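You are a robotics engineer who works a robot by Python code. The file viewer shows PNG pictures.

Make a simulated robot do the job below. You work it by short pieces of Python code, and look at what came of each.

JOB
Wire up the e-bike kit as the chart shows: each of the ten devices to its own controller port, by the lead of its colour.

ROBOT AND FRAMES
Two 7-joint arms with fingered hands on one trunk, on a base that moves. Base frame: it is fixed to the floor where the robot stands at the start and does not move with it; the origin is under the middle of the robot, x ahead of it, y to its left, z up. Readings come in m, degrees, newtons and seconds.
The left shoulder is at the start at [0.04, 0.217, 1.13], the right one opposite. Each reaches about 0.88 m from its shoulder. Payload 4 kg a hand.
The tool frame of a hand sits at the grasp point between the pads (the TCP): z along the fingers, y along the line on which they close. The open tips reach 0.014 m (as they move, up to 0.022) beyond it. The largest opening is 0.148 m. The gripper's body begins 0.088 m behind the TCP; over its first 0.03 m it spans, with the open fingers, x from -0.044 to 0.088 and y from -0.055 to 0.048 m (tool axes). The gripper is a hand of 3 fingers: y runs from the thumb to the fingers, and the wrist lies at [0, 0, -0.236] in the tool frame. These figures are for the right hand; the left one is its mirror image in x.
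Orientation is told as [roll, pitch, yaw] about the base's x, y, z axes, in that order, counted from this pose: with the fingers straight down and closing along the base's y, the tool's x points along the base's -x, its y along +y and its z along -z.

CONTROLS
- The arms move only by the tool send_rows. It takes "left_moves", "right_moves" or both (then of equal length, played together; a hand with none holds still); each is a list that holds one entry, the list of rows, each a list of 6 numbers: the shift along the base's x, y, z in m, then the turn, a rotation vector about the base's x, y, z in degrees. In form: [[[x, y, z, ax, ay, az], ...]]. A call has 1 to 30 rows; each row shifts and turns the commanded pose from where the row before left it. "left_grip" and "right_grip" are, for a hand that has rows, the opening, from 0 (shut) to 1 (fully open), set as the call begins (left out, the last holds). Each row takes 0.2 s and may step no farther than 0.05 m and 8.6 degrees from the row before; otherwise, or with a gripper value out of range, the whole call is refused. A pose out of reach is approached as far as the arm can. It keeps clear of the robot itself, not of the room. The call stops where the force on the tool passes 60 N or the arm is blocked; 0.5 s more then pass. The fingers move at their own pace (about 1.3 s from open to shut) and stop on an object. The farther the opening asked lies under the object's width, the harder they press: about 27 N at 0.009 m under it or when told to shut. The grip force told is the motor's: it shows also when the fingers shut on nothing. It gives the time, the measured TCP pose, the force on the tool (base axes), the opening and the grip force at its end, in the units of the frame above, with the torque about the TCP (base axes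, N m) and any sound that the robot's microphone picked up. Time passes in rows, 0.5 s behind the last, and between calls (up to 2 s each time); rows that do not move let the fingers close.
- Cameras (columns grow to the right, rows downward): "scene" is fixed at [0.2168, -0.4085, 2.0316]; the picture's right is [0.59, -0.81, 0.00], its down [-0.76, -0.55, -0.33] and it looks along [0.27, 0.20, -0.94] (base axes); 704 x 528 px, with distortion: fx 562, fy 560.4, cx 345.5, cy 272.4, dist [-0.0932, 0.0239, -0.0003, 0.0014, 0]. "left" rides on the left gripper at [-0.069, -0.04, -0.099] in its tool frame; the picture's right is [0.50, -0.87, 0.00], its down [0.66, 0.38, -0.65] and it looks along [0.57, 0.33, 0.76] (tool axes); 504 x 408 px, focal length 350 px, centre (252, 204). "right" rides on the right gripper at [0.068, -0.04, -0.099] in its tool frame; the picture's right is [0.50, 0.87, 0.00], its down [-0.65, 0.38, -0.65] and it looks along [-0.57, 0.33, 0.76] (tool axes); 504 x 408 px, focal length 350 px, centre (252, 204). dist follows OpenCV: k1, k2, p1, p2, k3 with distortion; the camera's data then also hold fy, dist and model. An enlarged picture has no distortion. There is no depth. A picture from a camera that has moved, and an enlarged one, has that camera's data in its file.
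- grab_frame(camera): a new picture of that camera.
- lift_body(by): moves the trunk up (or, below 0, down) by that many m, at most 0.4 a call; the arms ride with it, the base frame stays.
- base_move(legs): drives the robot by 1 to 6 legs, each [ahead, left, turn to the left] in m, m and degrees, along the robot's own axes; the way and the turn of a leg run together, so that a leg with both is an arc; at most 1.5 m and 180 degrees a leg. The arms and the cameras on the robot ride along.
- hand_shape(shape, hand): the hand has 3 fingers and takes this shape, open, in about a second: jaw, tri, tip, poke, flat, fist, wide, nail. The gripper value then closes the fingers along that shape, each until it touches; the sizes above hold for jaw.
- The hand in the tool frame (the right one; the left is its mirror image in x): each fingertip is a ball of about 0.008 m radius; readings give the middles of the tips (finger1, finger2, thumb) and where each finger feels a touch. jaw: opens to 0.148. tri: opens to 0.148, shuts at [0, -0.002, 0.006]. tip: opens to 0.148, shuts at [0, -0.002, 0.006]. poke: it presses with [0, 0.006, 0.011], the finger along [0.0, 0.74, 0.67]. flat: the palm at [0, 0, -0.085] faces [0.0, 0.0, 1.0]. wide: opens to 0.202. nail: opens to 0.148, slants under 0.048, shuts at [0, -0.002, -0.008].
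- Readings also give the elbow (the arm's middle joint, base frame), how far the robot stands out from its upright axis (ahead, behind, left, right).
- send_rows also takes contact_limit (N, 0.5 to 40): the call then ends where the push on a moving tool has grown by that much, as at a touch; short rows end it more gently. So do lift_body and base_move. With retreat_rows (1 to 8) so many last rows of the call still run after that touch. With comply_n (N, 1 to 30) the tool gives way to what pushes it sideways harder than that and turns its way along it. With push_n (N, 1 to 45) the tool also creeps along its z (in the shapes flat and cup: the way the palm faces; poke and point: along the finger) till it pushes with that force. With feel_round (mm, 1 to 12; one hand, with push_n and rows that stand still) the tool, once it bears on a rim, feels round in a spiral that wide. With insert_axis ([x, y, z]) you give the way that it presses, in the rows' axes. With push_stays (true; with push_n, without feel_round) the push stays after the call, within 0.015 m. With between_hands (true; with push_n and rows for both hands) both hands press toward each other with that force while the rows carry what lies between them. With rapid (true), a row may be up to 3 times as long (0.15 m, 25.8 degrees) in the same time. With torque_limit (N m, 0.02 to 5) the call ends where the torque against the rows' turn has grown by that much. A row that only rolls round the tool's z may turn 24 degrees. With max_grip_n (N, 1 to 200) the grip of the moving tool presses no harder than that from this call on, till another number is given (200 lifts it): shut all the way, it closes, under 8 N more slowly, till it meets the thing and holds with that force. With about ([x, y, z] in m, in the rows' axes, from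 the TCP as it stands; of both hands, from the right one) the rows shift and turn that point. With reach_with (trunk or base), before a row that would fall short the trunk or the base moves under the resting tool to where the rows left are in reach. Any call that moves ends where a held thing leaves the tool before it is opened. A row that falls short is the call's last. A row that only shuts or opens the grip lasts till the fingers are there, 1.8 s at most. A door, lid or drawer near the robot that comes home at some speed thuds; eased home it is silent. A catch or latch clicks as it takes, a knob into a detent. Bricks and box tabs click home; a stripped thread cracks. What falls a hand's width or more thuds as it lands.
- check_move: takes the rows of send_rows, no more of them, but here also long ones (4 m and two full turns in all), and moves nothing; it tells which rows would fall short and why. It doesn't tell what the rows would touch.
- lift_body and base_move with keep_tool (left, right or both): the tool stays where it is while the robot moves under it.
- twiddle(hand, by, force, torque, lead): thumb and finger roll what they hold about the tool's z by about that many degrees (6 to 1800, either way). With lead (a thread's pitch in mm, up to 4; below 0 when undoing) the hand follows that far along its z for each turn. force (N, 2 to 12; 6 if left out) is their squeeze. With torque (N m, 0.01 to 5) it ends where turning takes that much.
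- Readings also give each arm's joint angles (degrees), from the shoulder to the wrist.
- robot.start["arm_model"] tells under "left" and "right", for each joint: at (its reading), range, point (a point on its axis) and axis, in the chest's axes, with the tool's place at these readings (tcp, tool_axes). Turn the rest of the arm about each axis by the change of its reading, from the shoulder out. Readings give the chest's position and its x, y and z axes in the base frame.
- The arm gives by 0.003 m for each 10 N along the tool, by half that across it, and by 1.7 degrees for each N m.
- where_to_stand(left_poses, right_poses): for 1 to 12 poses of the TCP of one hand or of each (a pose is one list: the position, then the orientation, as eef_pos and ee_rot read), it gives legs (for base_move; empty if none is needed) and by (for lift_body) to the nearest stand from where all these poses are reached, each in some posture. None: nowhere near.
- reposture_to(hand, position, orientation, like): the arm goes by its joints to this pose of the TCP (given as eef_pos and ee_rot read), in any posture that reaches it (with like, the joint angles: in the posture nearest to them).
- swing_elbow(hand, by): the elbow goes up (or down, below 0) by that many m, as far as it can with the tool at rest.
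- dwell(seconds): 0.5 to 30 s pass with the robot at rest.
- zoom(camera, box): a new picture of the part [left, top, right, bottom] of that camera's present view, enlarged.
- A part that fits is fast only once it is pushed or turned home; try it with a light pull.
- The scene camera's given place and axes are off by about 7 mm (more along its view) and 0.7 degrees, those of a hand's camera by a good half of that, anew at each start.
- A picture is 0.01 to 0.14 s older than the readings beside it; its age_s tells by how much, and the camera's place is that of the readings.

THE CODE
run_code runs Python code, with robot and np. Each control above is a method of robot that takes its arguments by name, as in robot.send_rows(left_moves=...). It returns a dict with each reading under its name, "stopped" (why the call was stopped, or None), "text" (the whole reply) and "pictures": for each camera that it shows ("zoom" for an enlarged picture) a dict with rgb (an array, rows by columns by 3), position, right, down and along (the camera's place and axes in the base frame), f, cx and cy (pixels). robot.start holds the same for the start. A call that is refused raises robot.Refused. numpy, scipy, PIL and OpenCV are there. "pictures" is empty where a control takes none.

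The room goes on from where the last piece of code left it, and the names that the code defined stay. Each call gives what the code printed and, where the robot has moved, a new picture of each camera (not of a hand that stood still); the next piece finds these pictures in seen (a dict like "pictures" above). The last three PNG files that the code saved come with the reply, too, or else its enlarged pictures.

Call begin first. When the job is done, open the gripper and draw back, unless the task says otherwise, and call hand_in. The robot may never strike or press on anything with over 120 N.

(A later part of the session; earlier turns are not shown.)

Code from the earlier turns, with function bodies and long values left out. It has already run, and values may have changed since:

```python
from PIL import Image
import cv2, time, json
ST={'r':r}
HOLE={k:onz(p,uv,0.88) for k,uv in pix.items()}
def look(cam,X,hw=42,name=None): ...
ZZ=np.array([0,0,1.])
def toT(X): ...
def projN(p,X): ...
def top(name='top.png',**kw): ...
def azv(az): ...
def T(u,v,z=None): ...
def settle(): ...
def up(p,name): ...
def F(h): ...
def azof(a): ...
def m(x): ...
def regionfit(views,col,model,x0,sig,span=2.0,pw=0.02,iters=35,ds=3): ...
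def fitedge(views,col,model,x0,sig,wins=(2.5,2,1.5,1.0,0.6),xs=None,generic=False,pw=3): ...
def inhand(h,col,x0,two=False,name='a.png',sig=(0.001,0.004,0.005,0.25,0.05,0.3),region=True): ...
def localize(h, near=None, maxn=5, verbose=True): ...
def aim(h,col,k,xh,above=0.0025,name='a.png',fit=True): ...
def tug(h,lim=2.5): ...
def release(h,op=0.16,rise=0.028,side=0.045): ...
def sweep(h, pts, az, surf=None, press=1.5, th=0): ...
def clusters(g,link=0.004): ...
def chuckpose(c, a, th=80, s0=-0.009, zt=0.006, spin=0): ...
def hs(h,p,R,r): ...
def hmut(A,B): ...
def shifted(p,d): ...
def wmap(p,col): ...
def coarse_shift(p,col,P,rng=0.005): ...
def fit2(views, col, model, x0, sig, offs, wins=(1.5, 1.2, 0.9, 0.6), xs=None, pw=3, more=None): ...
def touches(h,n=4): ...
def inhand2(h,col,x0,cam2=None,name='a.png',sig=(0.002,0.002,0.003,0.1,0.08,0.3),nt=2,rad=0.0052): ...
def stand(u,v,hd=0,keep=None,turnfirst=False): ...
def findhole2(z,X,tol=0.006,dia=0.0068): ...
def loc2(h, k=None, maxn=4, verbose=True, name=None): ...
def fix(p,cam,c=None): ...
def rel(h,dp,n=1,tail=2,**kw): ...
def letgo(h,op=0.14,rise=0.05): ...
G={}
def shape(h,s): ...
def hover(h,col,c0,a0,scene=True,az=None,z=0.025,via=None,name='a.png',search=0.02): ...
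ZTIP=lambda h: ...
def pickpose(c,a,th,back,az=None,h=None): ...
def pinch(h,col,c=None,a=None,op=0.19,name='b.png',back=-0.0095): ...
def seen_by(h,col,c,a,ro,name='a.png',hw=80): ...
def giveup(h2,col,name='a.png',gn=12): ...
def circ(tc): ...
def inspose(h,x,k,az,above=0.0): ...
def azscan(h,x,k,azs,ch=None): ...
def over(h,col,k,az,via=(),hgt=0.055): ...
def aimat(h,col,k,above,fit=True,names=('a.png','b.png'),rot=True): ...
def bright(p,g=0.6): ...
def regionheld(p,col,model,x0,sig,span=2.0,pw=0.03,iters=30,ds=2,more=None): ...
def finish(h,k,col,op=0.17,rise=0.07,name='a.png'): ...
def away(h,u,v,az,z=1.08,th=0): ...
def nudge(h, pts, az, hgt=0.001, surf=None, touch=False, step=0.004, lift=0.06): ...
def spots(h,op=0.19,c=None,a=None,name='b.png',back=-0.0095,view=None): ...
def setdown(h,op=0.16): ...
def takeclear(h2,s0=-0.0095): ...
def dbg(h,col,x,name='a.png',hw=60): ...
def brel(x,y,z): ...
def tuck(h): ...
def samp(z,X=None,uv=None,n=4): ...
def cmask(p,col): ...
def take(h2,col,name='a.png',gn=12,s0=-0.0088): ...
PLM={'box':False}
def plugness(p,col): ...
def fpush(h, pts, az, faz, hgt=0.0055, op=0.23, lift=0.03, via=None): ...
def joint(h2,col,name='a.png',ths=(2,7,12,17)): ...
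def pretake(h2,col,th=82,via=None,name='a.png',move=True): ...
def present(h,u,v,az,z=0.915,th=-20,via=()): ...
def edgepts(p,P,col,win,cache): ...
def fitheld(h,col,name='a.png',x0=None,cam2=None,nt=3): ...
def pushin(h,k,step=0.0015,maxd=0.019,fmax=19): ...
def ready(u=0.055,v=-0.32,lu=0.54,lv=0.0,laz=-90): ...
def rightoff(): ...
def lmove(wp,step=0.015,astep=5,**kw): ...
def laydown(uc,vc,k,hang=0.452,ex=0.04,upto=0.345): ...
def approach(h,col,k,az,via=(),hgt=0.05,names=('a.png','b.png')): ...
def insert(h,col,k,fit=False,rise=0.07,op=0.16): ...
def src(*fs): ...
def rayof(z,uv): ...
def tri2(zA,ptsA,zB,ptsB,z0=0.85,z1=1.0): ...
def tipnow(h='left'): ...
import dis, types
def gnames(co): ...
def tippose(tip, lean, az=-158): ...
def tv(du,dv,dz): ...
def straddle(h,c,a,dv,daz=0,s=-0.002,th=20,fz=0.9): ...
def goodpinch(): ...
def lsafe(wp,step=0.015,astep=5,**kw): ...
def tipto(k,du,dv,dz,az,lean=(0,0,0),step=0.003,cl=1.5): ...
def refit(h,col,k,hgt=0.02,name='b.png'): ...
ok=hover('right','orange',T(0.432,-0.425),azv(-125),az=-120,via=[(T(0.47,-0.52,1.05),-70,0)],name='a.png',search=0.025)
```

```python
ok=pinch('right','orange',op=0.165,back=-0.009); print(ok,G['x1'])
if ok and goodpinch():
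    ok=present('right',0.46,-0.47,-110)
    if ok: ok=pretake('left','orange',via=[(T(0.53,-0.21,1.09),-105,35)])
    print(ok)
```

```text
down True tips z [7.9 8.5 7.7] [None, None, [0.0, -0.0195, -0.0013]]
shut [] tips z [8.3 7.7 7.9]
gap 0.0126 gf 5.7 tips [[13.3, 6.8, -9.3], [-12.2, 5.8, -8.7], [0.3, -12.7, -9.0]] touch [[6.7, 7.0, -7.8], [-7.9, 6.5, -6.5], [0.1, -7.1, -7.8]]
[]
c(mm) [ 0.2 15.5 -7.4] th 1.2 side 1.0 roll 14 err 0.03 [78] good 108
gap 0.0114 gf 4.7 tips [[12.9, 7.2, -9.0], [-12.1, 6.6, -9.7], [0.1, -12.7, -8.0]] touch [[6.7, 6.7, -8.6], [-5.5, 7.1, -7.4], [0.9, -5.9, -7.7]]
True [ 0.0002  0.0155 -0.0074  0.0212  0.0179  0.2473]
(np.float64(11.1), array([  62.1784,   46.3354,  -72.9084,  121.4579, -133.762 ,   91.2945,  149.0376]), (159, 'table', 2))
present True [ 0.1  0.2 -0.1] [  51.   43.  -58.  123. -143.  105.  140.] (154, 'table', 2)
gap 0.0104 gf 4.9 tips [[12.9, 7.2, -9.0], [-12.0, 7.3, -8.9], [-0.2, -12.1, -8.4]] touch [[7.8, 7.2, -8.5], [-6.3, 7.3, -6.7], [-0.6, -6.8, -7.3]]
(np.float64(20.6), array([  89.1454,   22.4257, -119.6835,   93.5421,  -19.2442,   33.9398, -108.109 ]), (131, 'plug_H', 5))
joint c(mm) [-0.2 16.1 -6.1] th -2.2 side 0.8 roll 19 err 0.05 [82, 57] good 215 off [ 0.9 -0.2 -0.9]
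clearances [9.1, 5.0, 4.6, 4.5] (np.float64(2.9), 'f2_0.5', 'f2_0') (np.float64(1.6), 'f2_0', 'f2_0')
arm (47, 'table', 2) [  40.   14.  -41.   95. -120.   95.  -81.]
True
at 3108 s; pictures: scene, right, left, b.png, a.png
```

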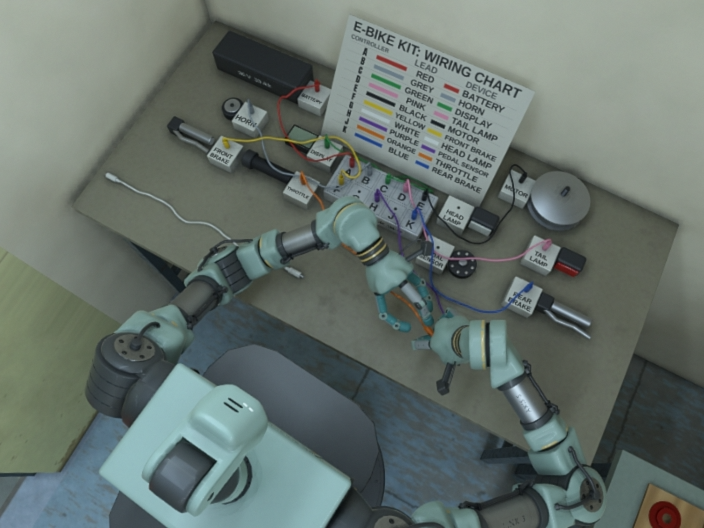

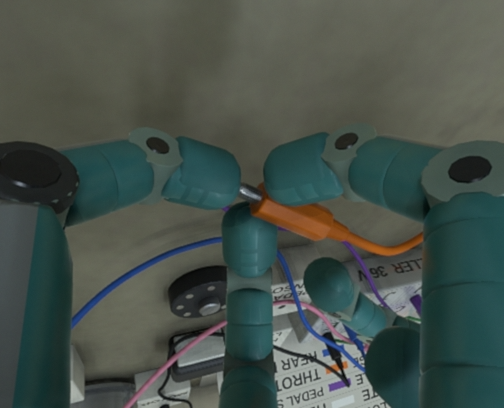

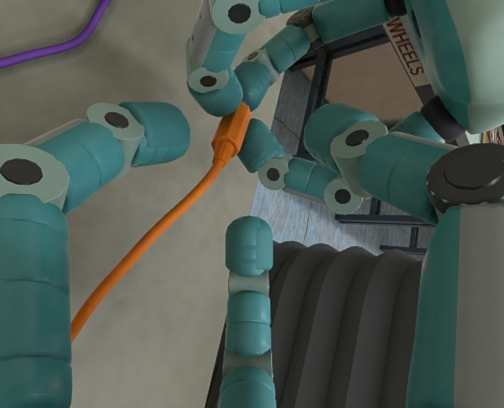

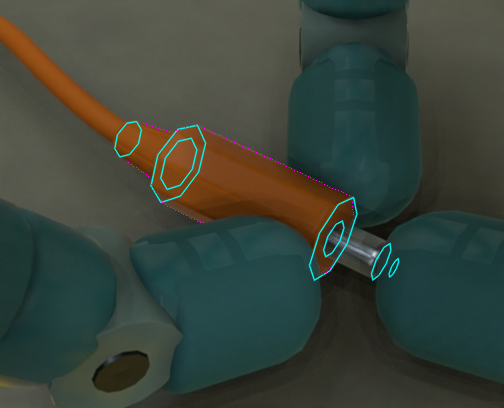

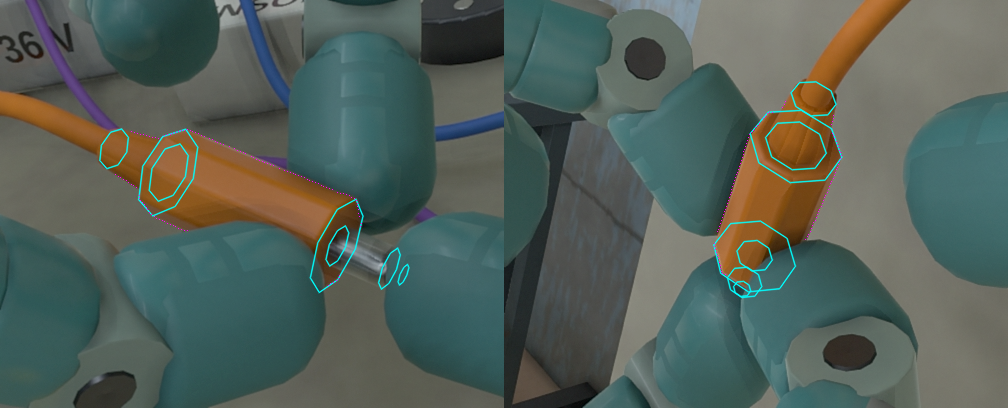

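```python
ok=take('left','orange',s0=-0.009); print(ok)
if ok: ok=rightoff()
if ok: ok=lmove([(T(0.48,-0.43,1.0),-108,42),(T(0.52,-0.38,1.08),-85,5)],contact_limit=2.5)
if ok:
    stand(0.07,-0.42,-35,keep='left')
    azscan('left',G['xh'],'J',range(-90,91,10))
```

```text
gap 0.0095 gf 5.2 tips [[-10.3, 6.6, 6.0], [11.4, 6.9, 5.3], [-0.3, -10.7, 5.8]] touch [[-4.2, 2.8, 5.6], [7.1, 4.3, 4.9], [0.9, -5.6, 6.1]]
[ 0.1  0.5 -0.1] [-0.1 -0.6  0.4]
gap 0.0094 gf 12.1 tips [[-8.7, 5.3, 4.4], [11.4, 6.9, 5.3], [0.0, -9.7, 5.4]] touch [[-4.8, 3.4, 5.4], [7.3, 2.8, 4.7], [1.8, -5.4, 6.1]]
c(mm) [ 1.1  1.3 15.3] th 85.4 side 0.3 roll 16 tip [ 1.2 -0.6 38.7] err 0.04 [66] good 68 grip at -9.9
True
tuck True [ 0.271 -0.822  1.325] (405, 'table', 1)
lmove True sim 33.9 (53, 'table', 2) | F [-0.1  0.1  0.1] [  87.    9.  -70.   93. -140.  131.  -45.] (272, 'plug_throttle', 2)
base [  0.066  -0.417 -35.7  ]
-90 [(-9.8, 'plug_K', 'th_1')] [(np.float64(0.5), [104.0, 70.0, -124.0, 98.0, -116.0, 87.0, -53.0], (157, 'plug_K'))]
-80 [(-6.1, 'plug_K', 'th_1')] [(np.float64(0.4), [102.0, 70.0, -121.0, 97.0, -116.0, 88.0, -45.0], (157, 'plug_K'))]
-70 [(-0.0, 'plug_K', 'th_1')] [(np.float64(0.5), [100.0, 70.0, -119.0, 96.0, -116.0, 89.0, -36.0], (158, 'plug_K'))]
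-60 [(6.6, 'plug_K', 'th_1')] [(np.float64(0.4), [102.0, 70.0, -122.0, 95.0, -114.0, 88.0, -27.0], (158, 'plug_K'))]
-50 [(3.7, 'plug_H', 'f2_1')] [(np.float64(0.5), [100.0, 70.0, -120.0, 94.0, -114.0, 89.0, -18.0], (158, 'plug_K'))]
-40 [(-1.6, 'plug_H', 'f2_1')] [(np.float64(0.4), [102.0, 70.0, -122.0, 93.0, -111.0, 88.0, -9.0], (159, 'plug_D'))]
-30 [(-5.2, 'plug_H', 'f2_1')] [(np.float64(0.5), [100.0, 71.0, -119.0, 93.0, -112.0, 89.0, -0.0], (159, 'plug_D'))]
-20 [(-5.5, 'plug_H', 'f2_1')] [(np.float64(0.4), [102.0, 70.0, -122.0, 92.0, -110.0, 87.0, 9.0], (158, 'plug_D'))]
-10 [(-2.3, 'plug_D', 'th_1')] [(np.float64(0.5), [100.0, 71.0, -118.0, 92.0, -110.0, 88.0, 18.0], (158, 'plug_D'))]
0 [(-3.8, 'plug_D', 'th_1')] [(np.float64(0.5), [101.0, 71.0, -120.0, 92.0, -109.0, 87.0, 28.0], (158, 'plug_D'))]
10 [(-1.2, 'plug_D', 'th_1')] [(np.float64(0.4), [102.0, 72.0, -122.0, 92.0, -107.0, 86.0, 38.0], (158, 'plug_D'))]
20 [(-3.6, 'plug_K', 'f1_1')] [(np.float64(0.5), [103.0, 72.0, -123.0, 92.0, -106.0, 84.0, 48.0], (158, 'plug_D'))]
30 [(-3.8, 'plug_K', 'f1_1')] [(np.float64(0.5), [101.0, 73.0, -120.0, 93.0, -107.0, 85.0, 58.0], (159, 'plug_D'))]
40 [(-1.0, 'plug_K', 'f1_1')] [(np.float64(0.5), [104.0, 73.0, -123.0, 93.0, -106.0, 83.0, 69.0], (159, 'plug_D'))]
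50 [(3.6, 'plug_K', 'f1_1')] [(np.float64(0.5), [102.0, 74.0, -121.0, 94.0, -107.0, 83.0, 79.0], (158, 'plug_H'))]
60 [(4.5, 'plug_H', 'th_1')] [(np.float64(0.5), [100.0, 75.0, -118.0, 95.0, -108.0, 83.0, 89.0], (158, 'plug_H'))]
70 [(-2.0, 'plug_H', 'th_1')] [(np.float64(0.5), [102.0, 75.0, -121.0, 96.0, -108.0, 81.0, 100.0], (158, 'plug_H'))]
80 [(-7.7, 'plug_H', 'th_1')] [(np.float64(0.5), [104.0, 76.0, -123.0, 97.0, -108.0, 80.0, 111.0], (157, 'plug_H'))]
90 [(-9.8, 'plug_H', 'th_1')] [(np.float64(0.5), [102.0, 76.0, -120.0, 98.0, -109.0, 80.0, 122.0], (157, 'plug_H'))]
at 3145 s; pictures: scene, right, left, a.png
```

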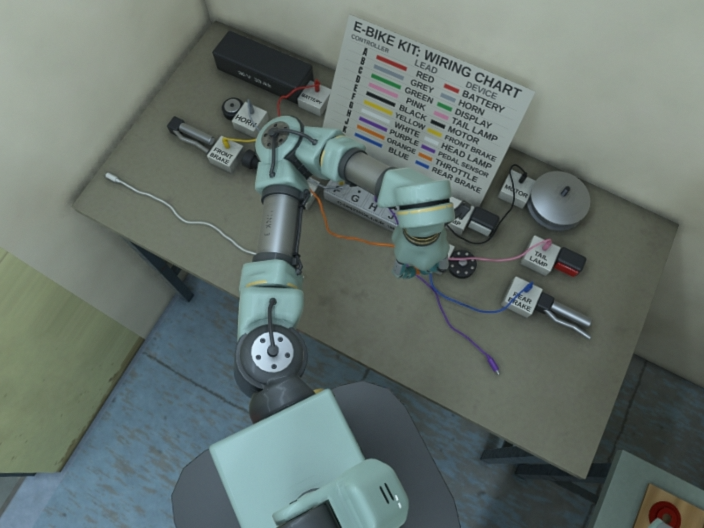

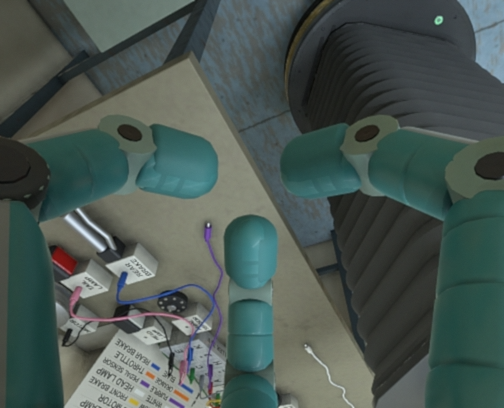

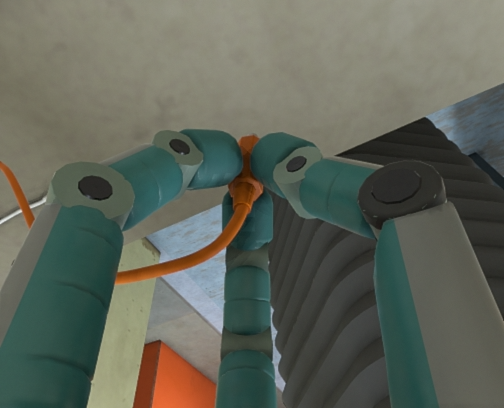

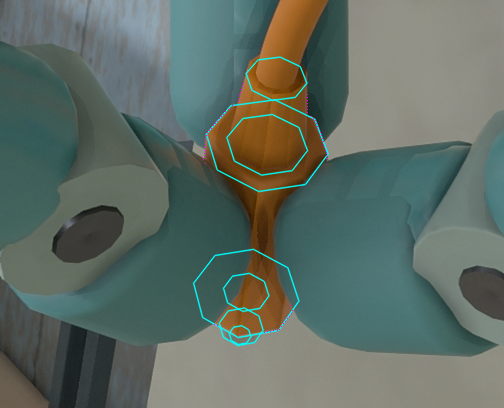

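```python
ok=lmove([(T(0.58,-0.31,1.05),-57,0),(T(0.65,-0.28,1.02),-57,0)],contact_limit=1.5)
if ok:
    ok=approach('left','orange','J',-57); print(ok,ST['good'])
    up(look('left',HOLE['J'],130),'c.png')
```

```text
lmove True sim 11.7 (234, 'plug_throttle', 2) | F [-0.1 -0.2 -0.5] [  66.   78.  -58.  111. -135.  124.  -33.] (235, 'plug_throttle', 2)
(np.float64(28.4), array([  87.7033,   73.4028,  -90.6103,   96.5341, -127.8944,  112.2772,  -35.0269]), (202, 'chart', 5))
arm (206, 'chart', 5) [  67.   73.  -63.   97. -140.  125.  -42.]
loc [-1.5 -0.4  0.1] [('G', [-1.6, -0.3], 6.6, 60)]
tip-hole [-1.   0.2 52.8] lean [-0.1 -0. ]
SOCKET NOT SEEN
c(mm) [ 1.   1.5 15. ] th 86.2 side 0.6 roll 16 tip [ 1.3 -0.1 38.4] err 0.03 [60] good 63 grip at -9.7
False 63
at 3160 s; pictures: scene, left, b.png, a.png, c.png
```

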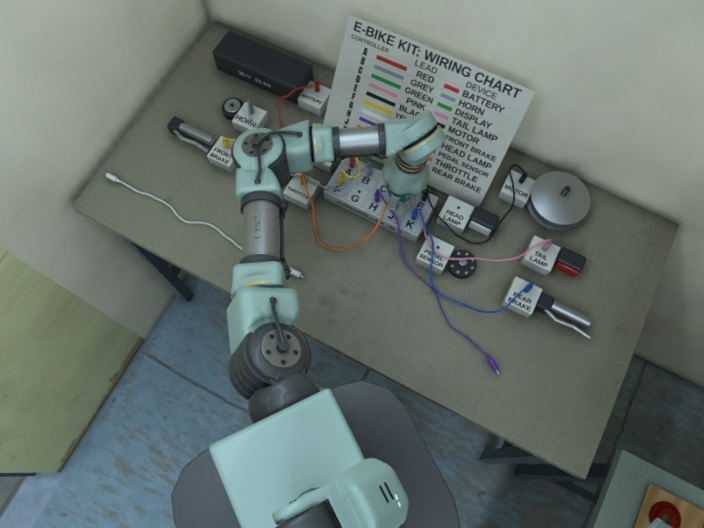

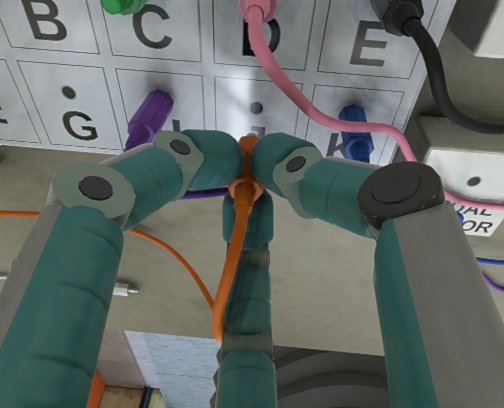

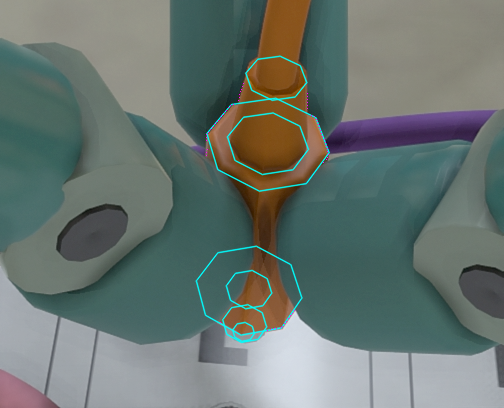

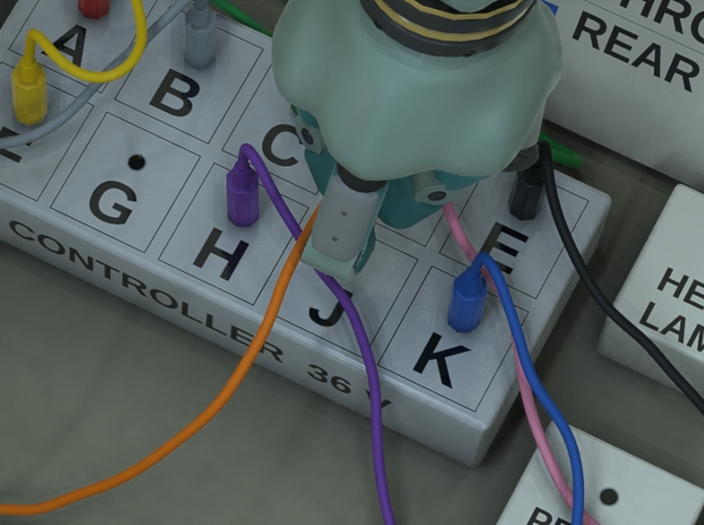

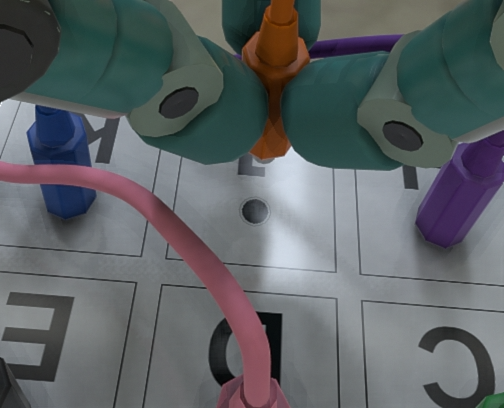

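```python
ns=[n_ for n_ in gnames(aimat.__code__) if n_ in globals() and isinstance(globals()[n_],types.FunctionType)]; print(ns)
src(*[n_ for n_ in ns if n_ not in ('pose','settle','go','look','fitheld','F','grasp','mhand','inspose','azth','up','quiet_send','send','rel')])
```

```text
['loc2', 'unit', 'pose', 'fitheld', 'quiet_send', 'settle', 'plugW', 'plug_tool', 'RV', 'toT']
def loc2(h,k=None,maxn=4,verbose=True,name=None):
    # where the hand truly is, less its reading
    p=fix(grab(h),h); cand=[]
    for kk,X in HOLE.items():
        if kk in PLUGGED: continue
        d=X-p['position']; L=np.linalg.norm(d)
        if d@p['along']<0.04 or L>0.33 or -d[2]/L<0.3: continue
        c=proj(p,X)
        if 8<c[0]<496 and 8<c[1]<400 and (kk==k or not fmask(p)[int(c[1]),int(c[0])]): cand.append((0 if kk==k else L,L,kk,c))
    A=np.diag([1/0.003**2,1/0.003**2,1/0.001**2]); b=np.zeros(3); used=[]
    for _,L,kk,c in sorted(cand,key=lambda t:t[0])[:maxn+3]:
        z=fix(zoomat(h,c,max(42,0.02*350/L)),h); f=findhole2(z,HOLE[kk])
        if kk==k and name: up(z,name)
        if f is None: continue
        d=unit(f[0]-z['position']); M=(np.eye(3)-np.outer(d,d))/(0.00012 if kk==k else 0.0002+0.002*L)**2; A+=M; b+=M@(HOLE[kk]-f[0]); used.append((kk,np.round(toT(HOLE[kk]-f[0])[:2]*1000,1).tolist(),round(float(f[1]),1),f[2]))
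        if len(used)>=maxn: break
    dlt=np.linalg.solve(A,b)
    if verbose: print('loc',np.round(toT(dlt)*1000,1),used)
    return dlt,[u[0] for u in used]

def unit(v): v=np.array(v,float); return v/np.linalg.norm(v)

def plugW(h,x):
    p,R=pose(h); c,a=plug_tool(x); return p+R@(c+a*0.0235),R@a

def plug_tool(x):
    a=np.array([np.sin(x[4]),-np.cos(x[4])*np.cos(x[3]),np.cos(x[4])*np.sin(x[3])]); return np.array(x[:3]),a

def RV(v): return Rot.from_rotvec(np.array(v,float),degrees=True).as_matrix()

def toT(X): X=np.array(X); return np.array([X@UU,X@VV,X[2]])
at 3160 s; pictures: none, as the robot has not moved
```

```python
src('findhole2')
z=look('left',HOLE['J'],60,'a.png'); g=z['rgb'].mean(2); cc=projN(z,HOLE['J'][None])[0][0]; print(cc)
print(g[int(cc[1])-8,int(cc[0])-60:int(cc[0])+60:4].round(0))
```

```text
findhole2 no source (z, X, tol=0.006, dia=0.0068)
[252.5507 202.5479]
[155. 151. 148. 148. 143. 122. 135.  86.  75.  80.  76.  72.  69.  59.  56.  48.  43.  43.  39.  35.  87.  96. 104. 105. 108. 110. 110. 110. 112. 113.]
at 3160 s; pictures: a.png
```

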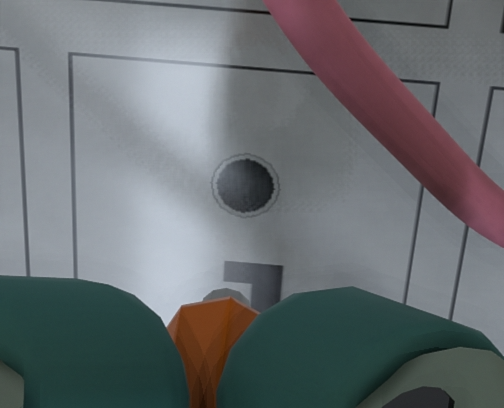

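```python
if '_fh0' not in globals(): _fh0=findhole2
def findhole2(z,X,tol=0.006,dia=0.0068):
    f=_fh0(z,X,tol,dia)
    if f is not None: return f
    g=cv2.GaussianBlur(z['rgb'].mean(2).astype(np.float32),(0,0),0.8); dpx=dia*z['f']/np.linalg.norm(X-z['position']); k_=int(dpx*1.4)|1
    bg=cv2.morphologyEx(g,cv2.MORPH_CLOSE,cv2.getStructuringElement(cv2.MORPH_ELLIPSE,(k_,k_))); ra=g/np.maximum(bg,1)
    im=(15+150*np.clip((ra-0.62)/0.18,0,1)).astype(np.uint8); z2=dict(z); z2['rgb']=np.dstack([im]*3); ST['fh2']=z2
    return _fh0(z2,X,tol,dia)
print(loc2('left','J')); Image.fromarray(ST['fh2']['rgb']).save('b.png')
```

```text
loc [-1.4 -1.   1.1] [('J', [-2.0, -1.0], 6.6, 42), ('G', [-1.5, -0.0], 6.6, 60), ('pedal', [-3.0, -2.4], 6.7, 60)]
(array([-0.0012, -0.0012,  0.0011]), ['J', 'G', 'pedal'])
Traceback (most recent call last):
  File "code293", line 9, in <module>
    print(loc2('left','J')); Image.fromarray(ST['fh2']['rgb']).save('b.png')
                                             ~~^^^^^^^
KeyError: 'fh2'
at 3160 s; pictures: 4088_zoom.png, 4089_zoom.png, 4090_zoom.png
```

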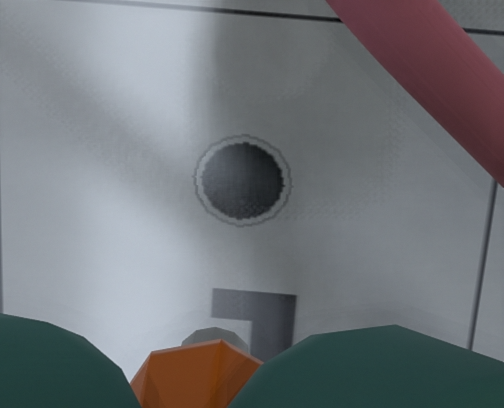

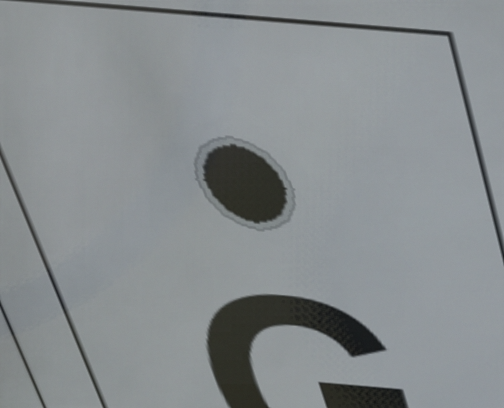

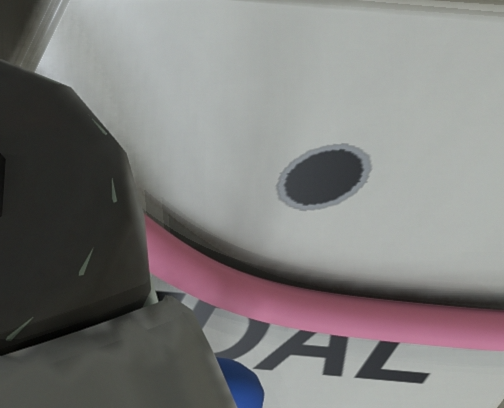

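```python
print((toT(tipnow()[0]-HOLE['J'])*1000).round(1))
ok=refit('left','orange','J',hgt=0.016)
if ok: ok=insert('left','orange','J',op=0.12)
print(ok)
```

```text
[-1.4  1.2 19.1]
loc [-1.4 -1.   1.1] [('J', [-2.0, -1.0], 6.6, 38), ('G', [-1.5, -0.1], 6.6, 60), ('pedal', [-3.0, -2.4], 6.7, 60)]
tip-hole [-2.8  0.2 20.2] lean [-0.8  0.5]
c(mm) [ 0.9  1.4 14.8] th 86.4 side 0.7 roll 16 tip [ 1.2 -0.1 38.2] err 0.05 [64] good 65 grip at -9.6
loc [-1.  -0.6  1.1] [('J', [-1.6, -0.5], 6.6, 35), ('G', [-1.4, 0.5], 6.6, 60), ('pedal', [-2.3, -1.9], 6.7, 60)]
tip-hole [ 1.3 -0.4 16.4] lean [-0.3 -0. ]
1.5:0.0(0.1,-0.2) 0.0:-0.6(-0.1,0.2) -1.5:0.0(-0.3,0.1) -2.9:0.5(-0.7,0.6) -3.6:2.9(-1.2,0.2) -4.4:5.2(-0.9,0.3) -5.5:6.8(-0.9,0.5) -6.8:7.2(-0.5,0.3) -7.7:9.5(-0.5,0.2) -8.8:10.5(-0.4,0.1) -10.4:10.2(-1.0,0.7) -12.2:9.3(-0.5,0.9) SNAP
pull -2.3 N after 3 mm []
let go None [] [-0.   0.4  0.4]
True
at 3183 s; pictures: scene, left, b.png, a.png
```

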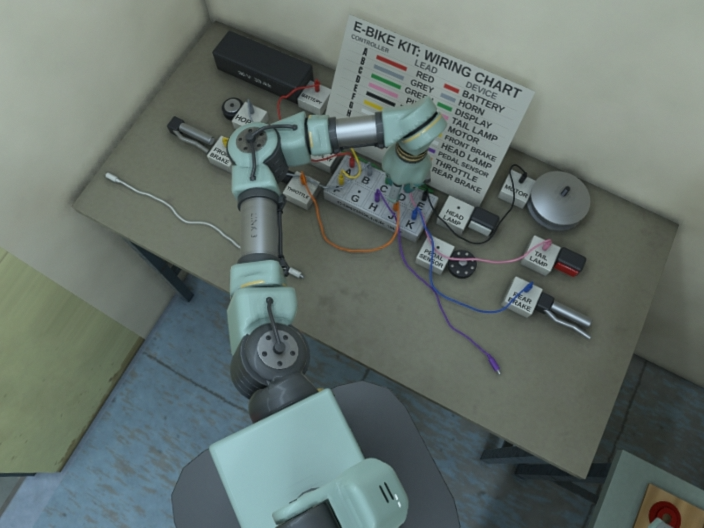

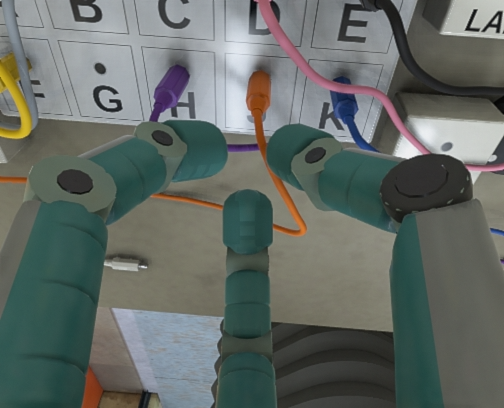

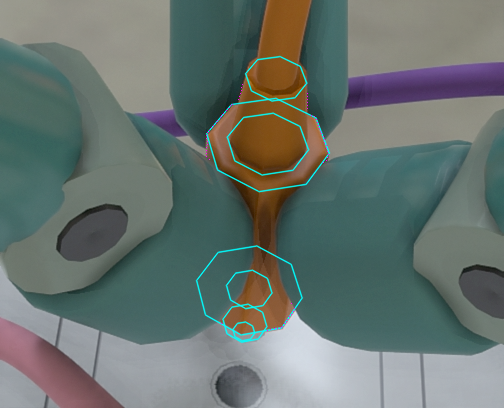

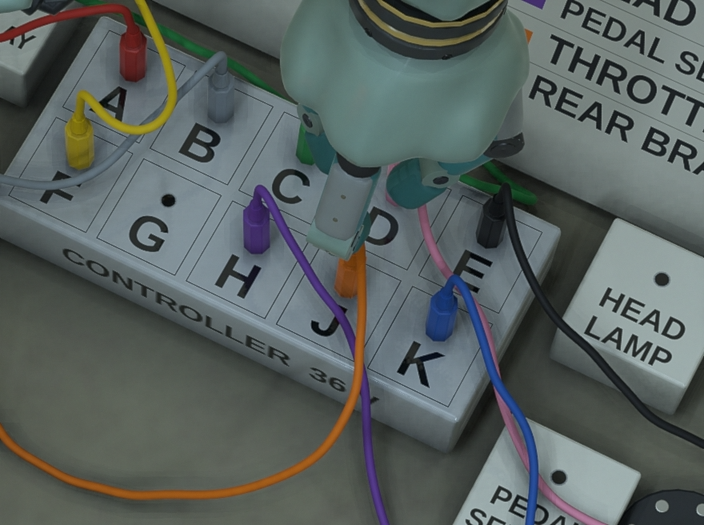

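```python
ok=away('left',0.54,-0.22,-70,z=1.11); print(ok)
if ok:
    stand(0.055,-0.45,-6,keep='left'); ok=away('left',0.52,-0.14,-90,z=1.12)
top('top.png')
ok=hover('right','purple',T(0.478,-0.612),azv(-128),az=-120,via=[(T(0.49,-0.68,1.05),-70,0)],name='a.png',search=0.025); print(toT(G['c']),azof(G['a']))
spots('right',0.165,back=-0.009)
```

```text
True
base [ 0.057 -0.455 -5.6  ]
purple score 30/30 T [ 0.4807 -0.6107] ang -124.3 pitch -0.0 roll 9 err 0.03 [68] moved [2.5 1.7]
purple score 29/30 T [ 0.4812 -0.6105] ang -124.3 pitch -0.0 roll -11 err 0.03 [138] moved [0.5 0.2]
q [  61.   33.  -74.  112. -155.  121.  152.]
[ 0.4812 -0.6105  0.8573] -124.28293802774759
at 3201 s; pictures: scene, right, left, top.png, a.png, b.png
```

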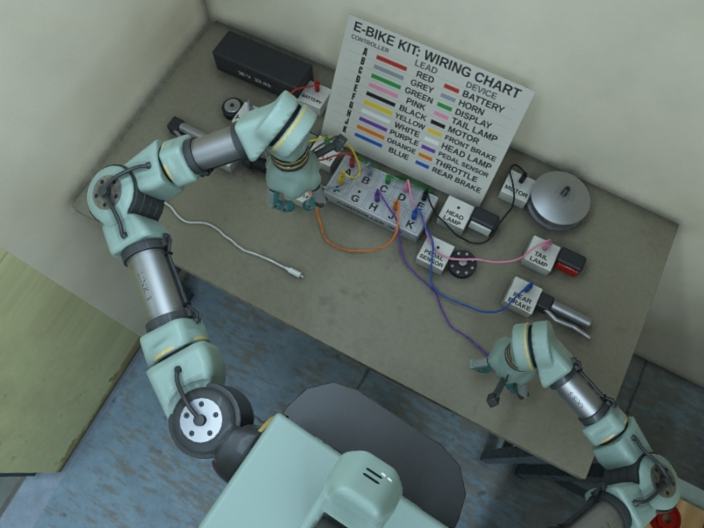

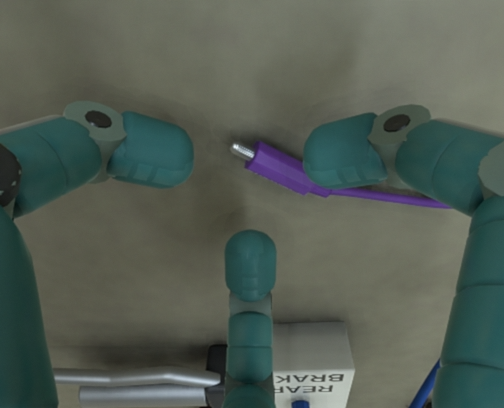

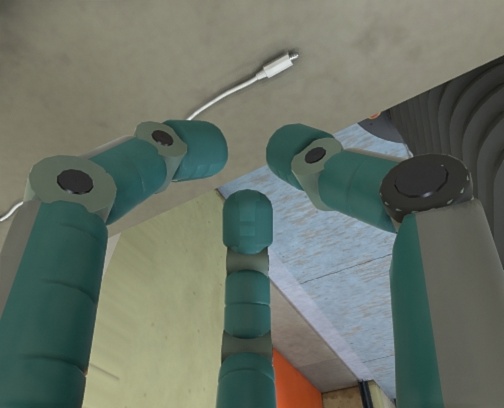

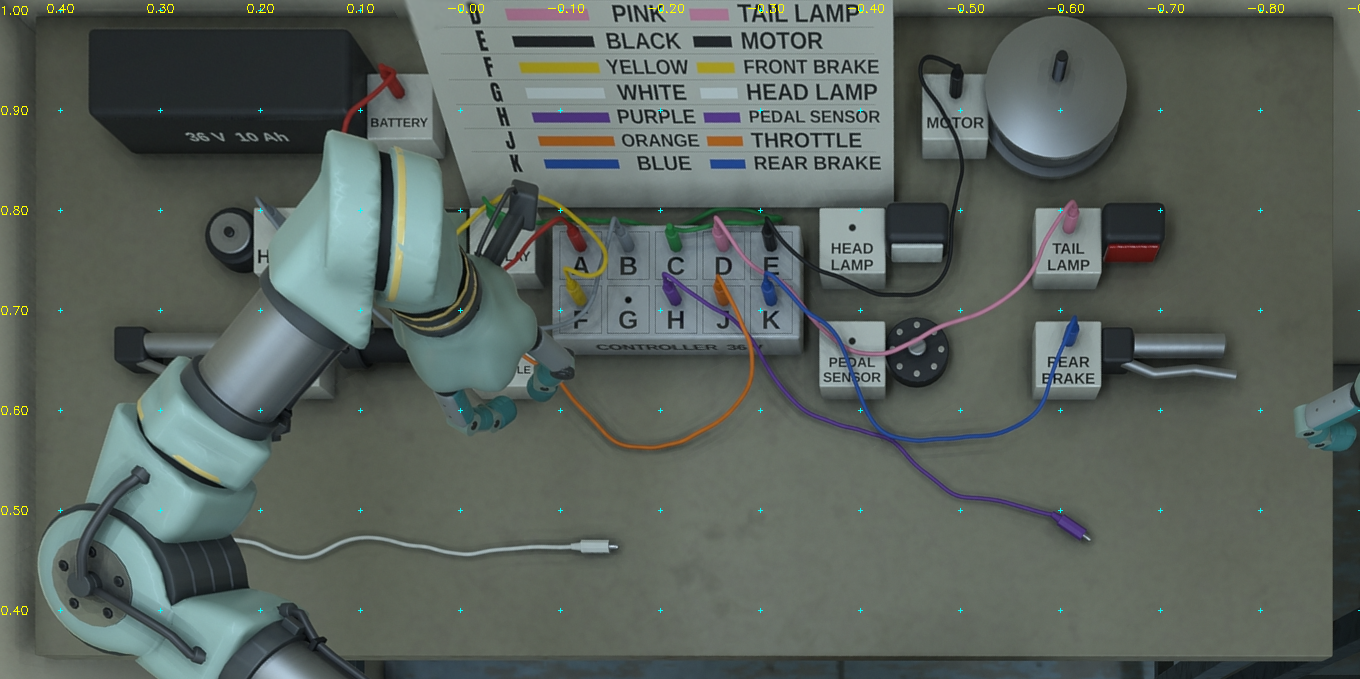

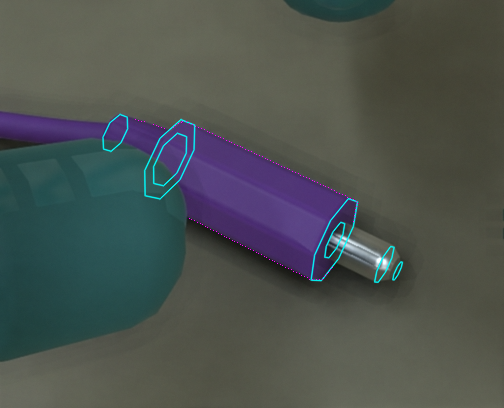

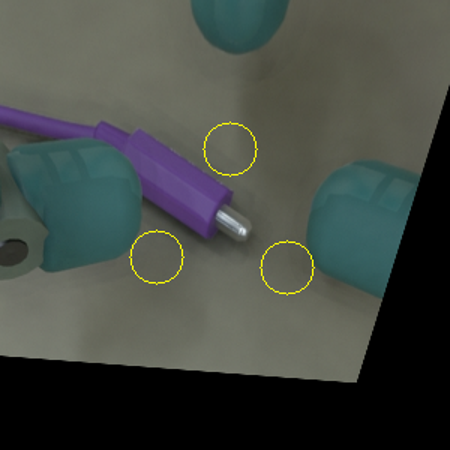

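```python
ok=pinch('right','purple',op=0.165,back=-0.009); print(ok,G['x1'])
if ok and goodpinch():
    ok=present('right',0.465,-0.625,-110)
    if ok: ok=pretake('left','purple',via=[(T(0.53,-0.35,1.09),-105,35)])
    print(ok)
```

```text
down True tips z [7.  6.5 6.8] [None, None, [0.0001, -0.0206, 0.0]]
shut [] tips z [7.1 7.4 8. ]
gap 0.0111 gf 4.7 tips [[11.5, 6.2, -8.6], [-12.3, 7.3, -8.9], [0.4, -12.0, -9.5]] touch [[8.6, 5.9, -5.4], [-7.8, 6.2, -6.7], [0.3, -5.7, -8.5]]
[]
c(mm) [-0.8 16.6 -6.8] th -0.7 side 0.4 roll -6 err 0.02 [82] good 110
gap 0.0105 gf 5.1 tips [[11.5, 6.2, -8.6], [-12.7, 6.9, -7.4], [0.4, -12.0, -9.5]] touch [[6.4, 6.3, -7.9], [-6.3, 6.9, -8.1], [0.7, -5.9, -7.4]]
True [-0.0008  0.0166 -0.0068 -0.0124  0.007  -0.1014]
(np.float64(13.1), array([  65.6553,   47.5748,  -78.28  ,  120.9176, -130.8544,   86.2438,  150.5883]), (169, 'table', 2))
present True [ 0.  -0.1 -0.3] [  52.   44.  -59.  122. -142.  104.  140.] (166, 'table', 2)
gap 0.0106 gf 4.5 tips [[11.6, 7.1, -7.9], [-12.7, 6.5, -7.7], [0.4, -12.0, -9.5]] touch [[6.8, 7.3, -8.3], [-7.0, 7.1, -7.7], [-0.2, -5.1, -7.4]]
(np.float64(24.9), array([  88.5712,   21.9977, -121.3157,   92.5572,  -11.5544,   33.6943, -115.4491]), (125, 'pedal', 5))
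joint c(mm) [-1.  16.9 -6.5] th -0.5 side -0.0 roll -6 err 0.03 [89, 47] good 211 off [-0.6 -1.9 -1.1]
clearances [9.6, 5.3, 5.2, 5.0] (np.float64(3.0), 'f2_0.5', 'f2_0') (np.float64(2.2), 'f2_0', 'f2_0')
arm (63, 'table', 2) [  43.   19.  -47.   95. -110.   84.  -78.]
True
at 3221 s; pictures: scene, right, left, b.png, a.png
```

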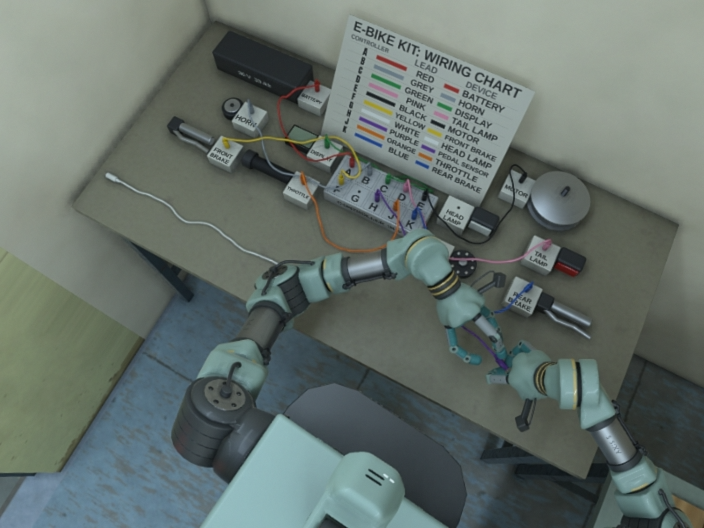

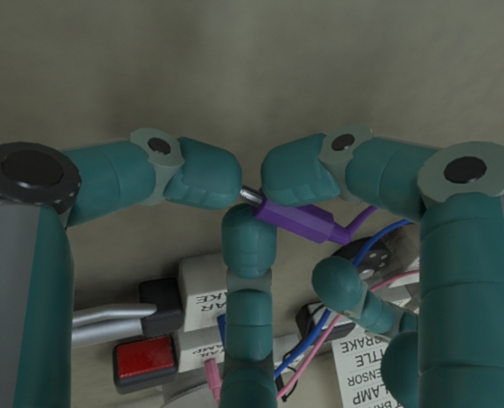

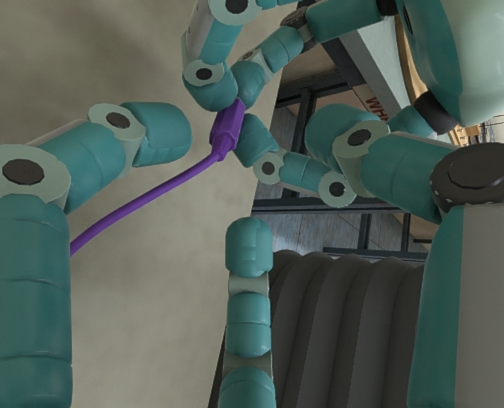

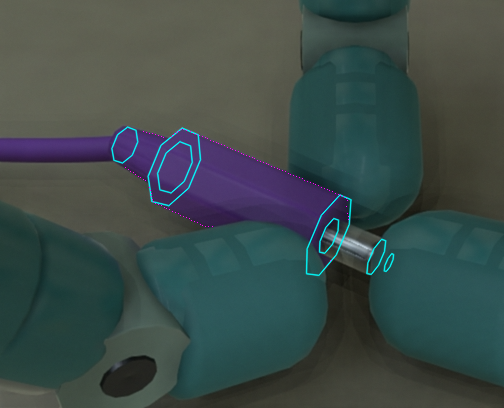

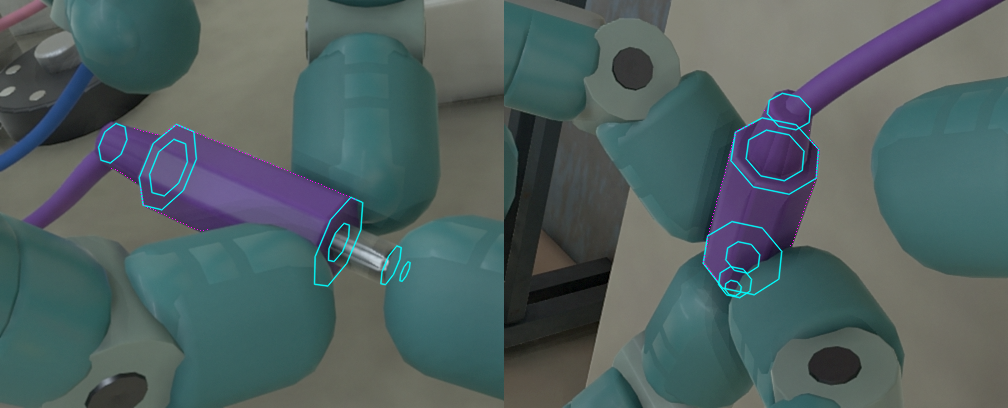

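```python
ok=take('left','purple',s0=-0.0087); print(ok)
if ok: ok=rightoff()
if ok: ok=lmove([(T(0.48,-0.585,0.99),-108,42),(T(0.50,-0.52,1.05),-85,5)],contact_limit=2.5)
if ok:
    stand(0.07,-0.48,-35,keep='left')
    azscan('left',G['xh'],'pedal',range(-90,31,15))
top('top.png')
```

```text
gap 0.0081 gf 3.2 tips [[-8.1, 5.7, 5.8], [13.3, 8.0, 5.8], [-0.2, -12.5, 5.6]] touch [[-3.3, 1.2, 7.1], [7.7, 4.3, 6.2], [2.0, -7.1, 7.6]]
[ 0.2  0.1 -0.4] [-0.1 -0.2  0. ]
gap 0.0081 gf 12.3 tips [[-8.5, 4.3, 5.3], [11.6, 7.3, 5.9], [-0.2, -12.6, 6.2]] touch [[-2.8, 2.2, 4.4], [7.8, 3.7, 5.1], [2.4, -7.4, 5.9]]
c(mm) [ 2.8 -0.7 12.9] th 83.5 side -0.4 roll -6 tip [ 2.6 -3.3 36.3] err 0.05 [73] good 79 grip at -7.5
True
tuck True [ 0.2677 -0.9693  1.3299] (409, 'table', 0)
lmove True sim 35.8 (78, 'table', 2) | F [-0.   0.1 -0.1] [  86.   12.  -74.  102. -137.  125.  -35.] (271, 'plug_H', 2)
base [  0.072  -0.478 -33.9  ]
-90 [(29.4, 'ped_g', 'th_0')] [(np.float64(0.4), [99.0, 60.0, -120.0, 102.0, -117.0, 87.0, -40.0], (171, 'plug_K'))]
-75 [(29.9, 'ped_g', 'th_0')] [(np.float64(0.4), [100.0, 60.0, -122.0, 101.0, -114.0, 86.0, -27.0], (170, 'plug_K'))]
-60 [(26.2, 'ctrl', 'f2_0.5')] [(np.float64(0.4), [101.0, 60.0, -123.0, 99.0, -111.0, 85.0, -14.0], (168, 'plug_K'))]
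-45 [(23.7, 'ctrl', 'f2_0.5')] [(np.float64(0.5), [98.0, 61.0, -119.0, 98.0, -112.0, 87.0, -1.0], (165, 'plug_K'))]
-30 [(22.6, 'ctrl', 'f2_0.5')] [(np.float64(0.5), [98.0, 62.0, -119.0, 98.0, -110.0, 86.0, 12.0], (163, 'plug_K'))]
-15 [(23.0, 'ctrl', 'f2_0.5')] [(np.float64(0.5), [98.0, 63.0, -119.0, 98.0, -108.0, 85.0, 27.0], (160, 'plug_K'))]
0 [(25.9, 'ctrl', 'f2_0.5')] [(np.float64(0.5), [101.0, 63.0, -124.0, 98.0, -104.0, 80.0, 42.0], (158, 'plug_K'))]
15 [(30.6, 'ctrl', 'f2_0')] [(np.float64(0.4), [100.0, 64.0, -122.0, 99.0, -105.0, 79.0, 57.0], (156, 'plug_K'))]
30 [(29.1, 'ctrl', 'th_1')] [(np.float64(0.5), [99.0, 66.0, -120.0, 100.0, -106.0, 79.0, 72.0], (155, 'plug_K'))]
at 3253 s; pictures: scene, right, left, a.png, top.png
```

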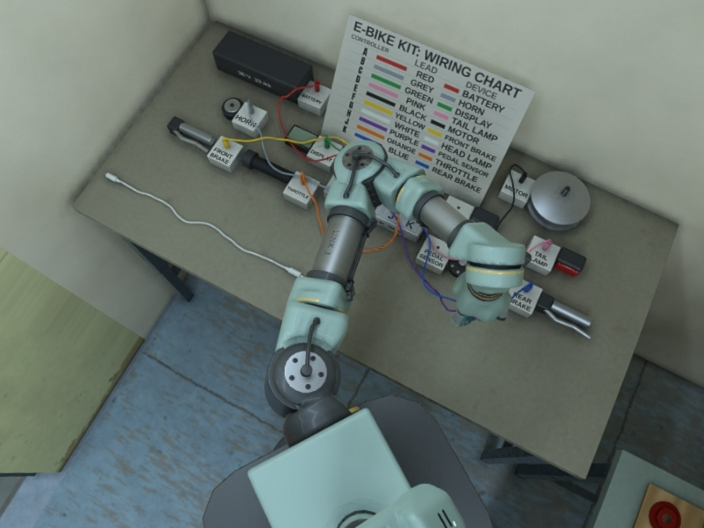

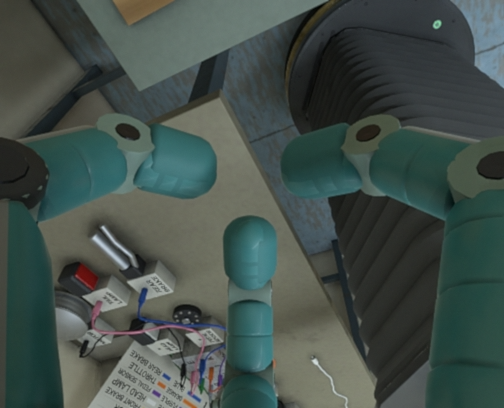

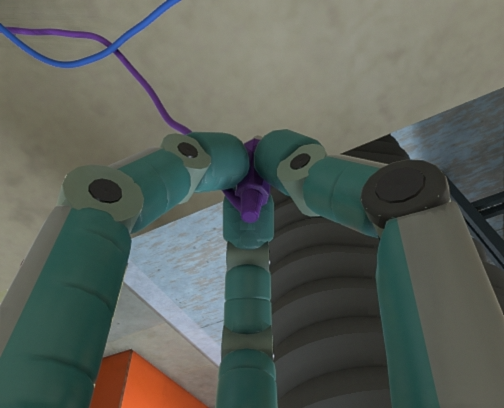

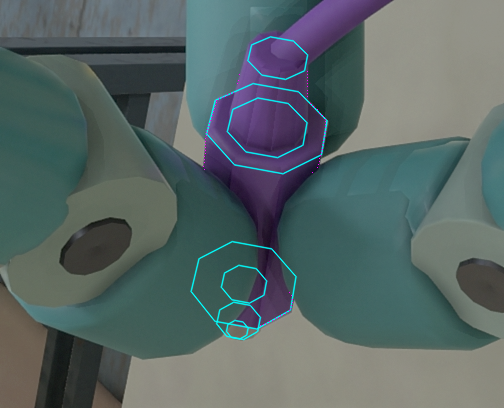

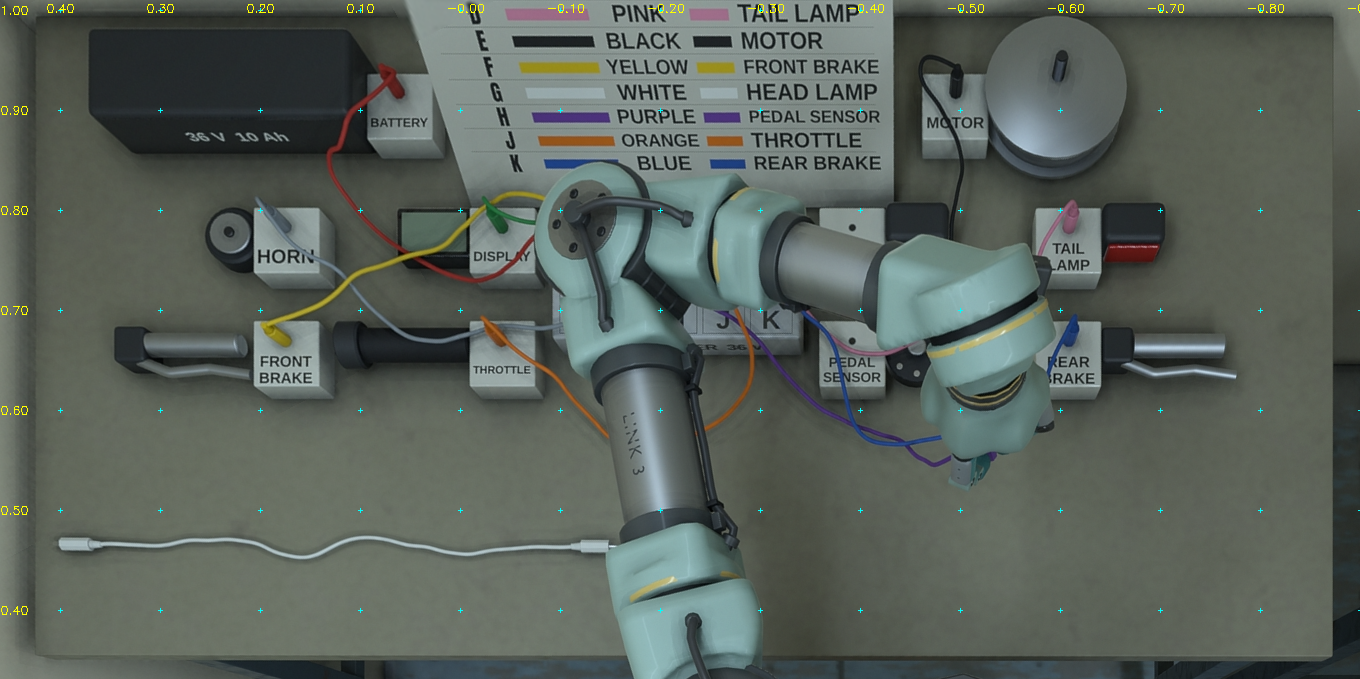

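```python
ok=lmove([(T(0.52,-0.43,1.03),-45,0),(T(0.60,-0.40,1.01),-30,0)],contact_limit=1.5)
if ok: ok=over('left','purple','pedal',-30,hgt=0.045)
print(ok)
zl=look('left',HOLE['pedal']+ZZ*0.005,130,'b.png'); zs=look('scene',HOLE['pedal'],50,'a.png')
```

```text
lmove True sim 9.7 (216, 'plug_H', 2) | F [-0.   0.1 -0.2] [  66.   68.  -58.  120. -139.  129.    7.] (217, 'plug_throttle', 2)
(np.float64(27.4), array([  84.502 ,   65.2531,  -89.6563,   99.7436, -124.5066,  110.4171,    2.6309]), (215, 'chart', 5))
arm (205, 'plug_F', 2) [  66.   64.  -64.  101. -139.  126.   -6.]
True
at 3264 s; pictures: scene, left, b.png, a.png
```

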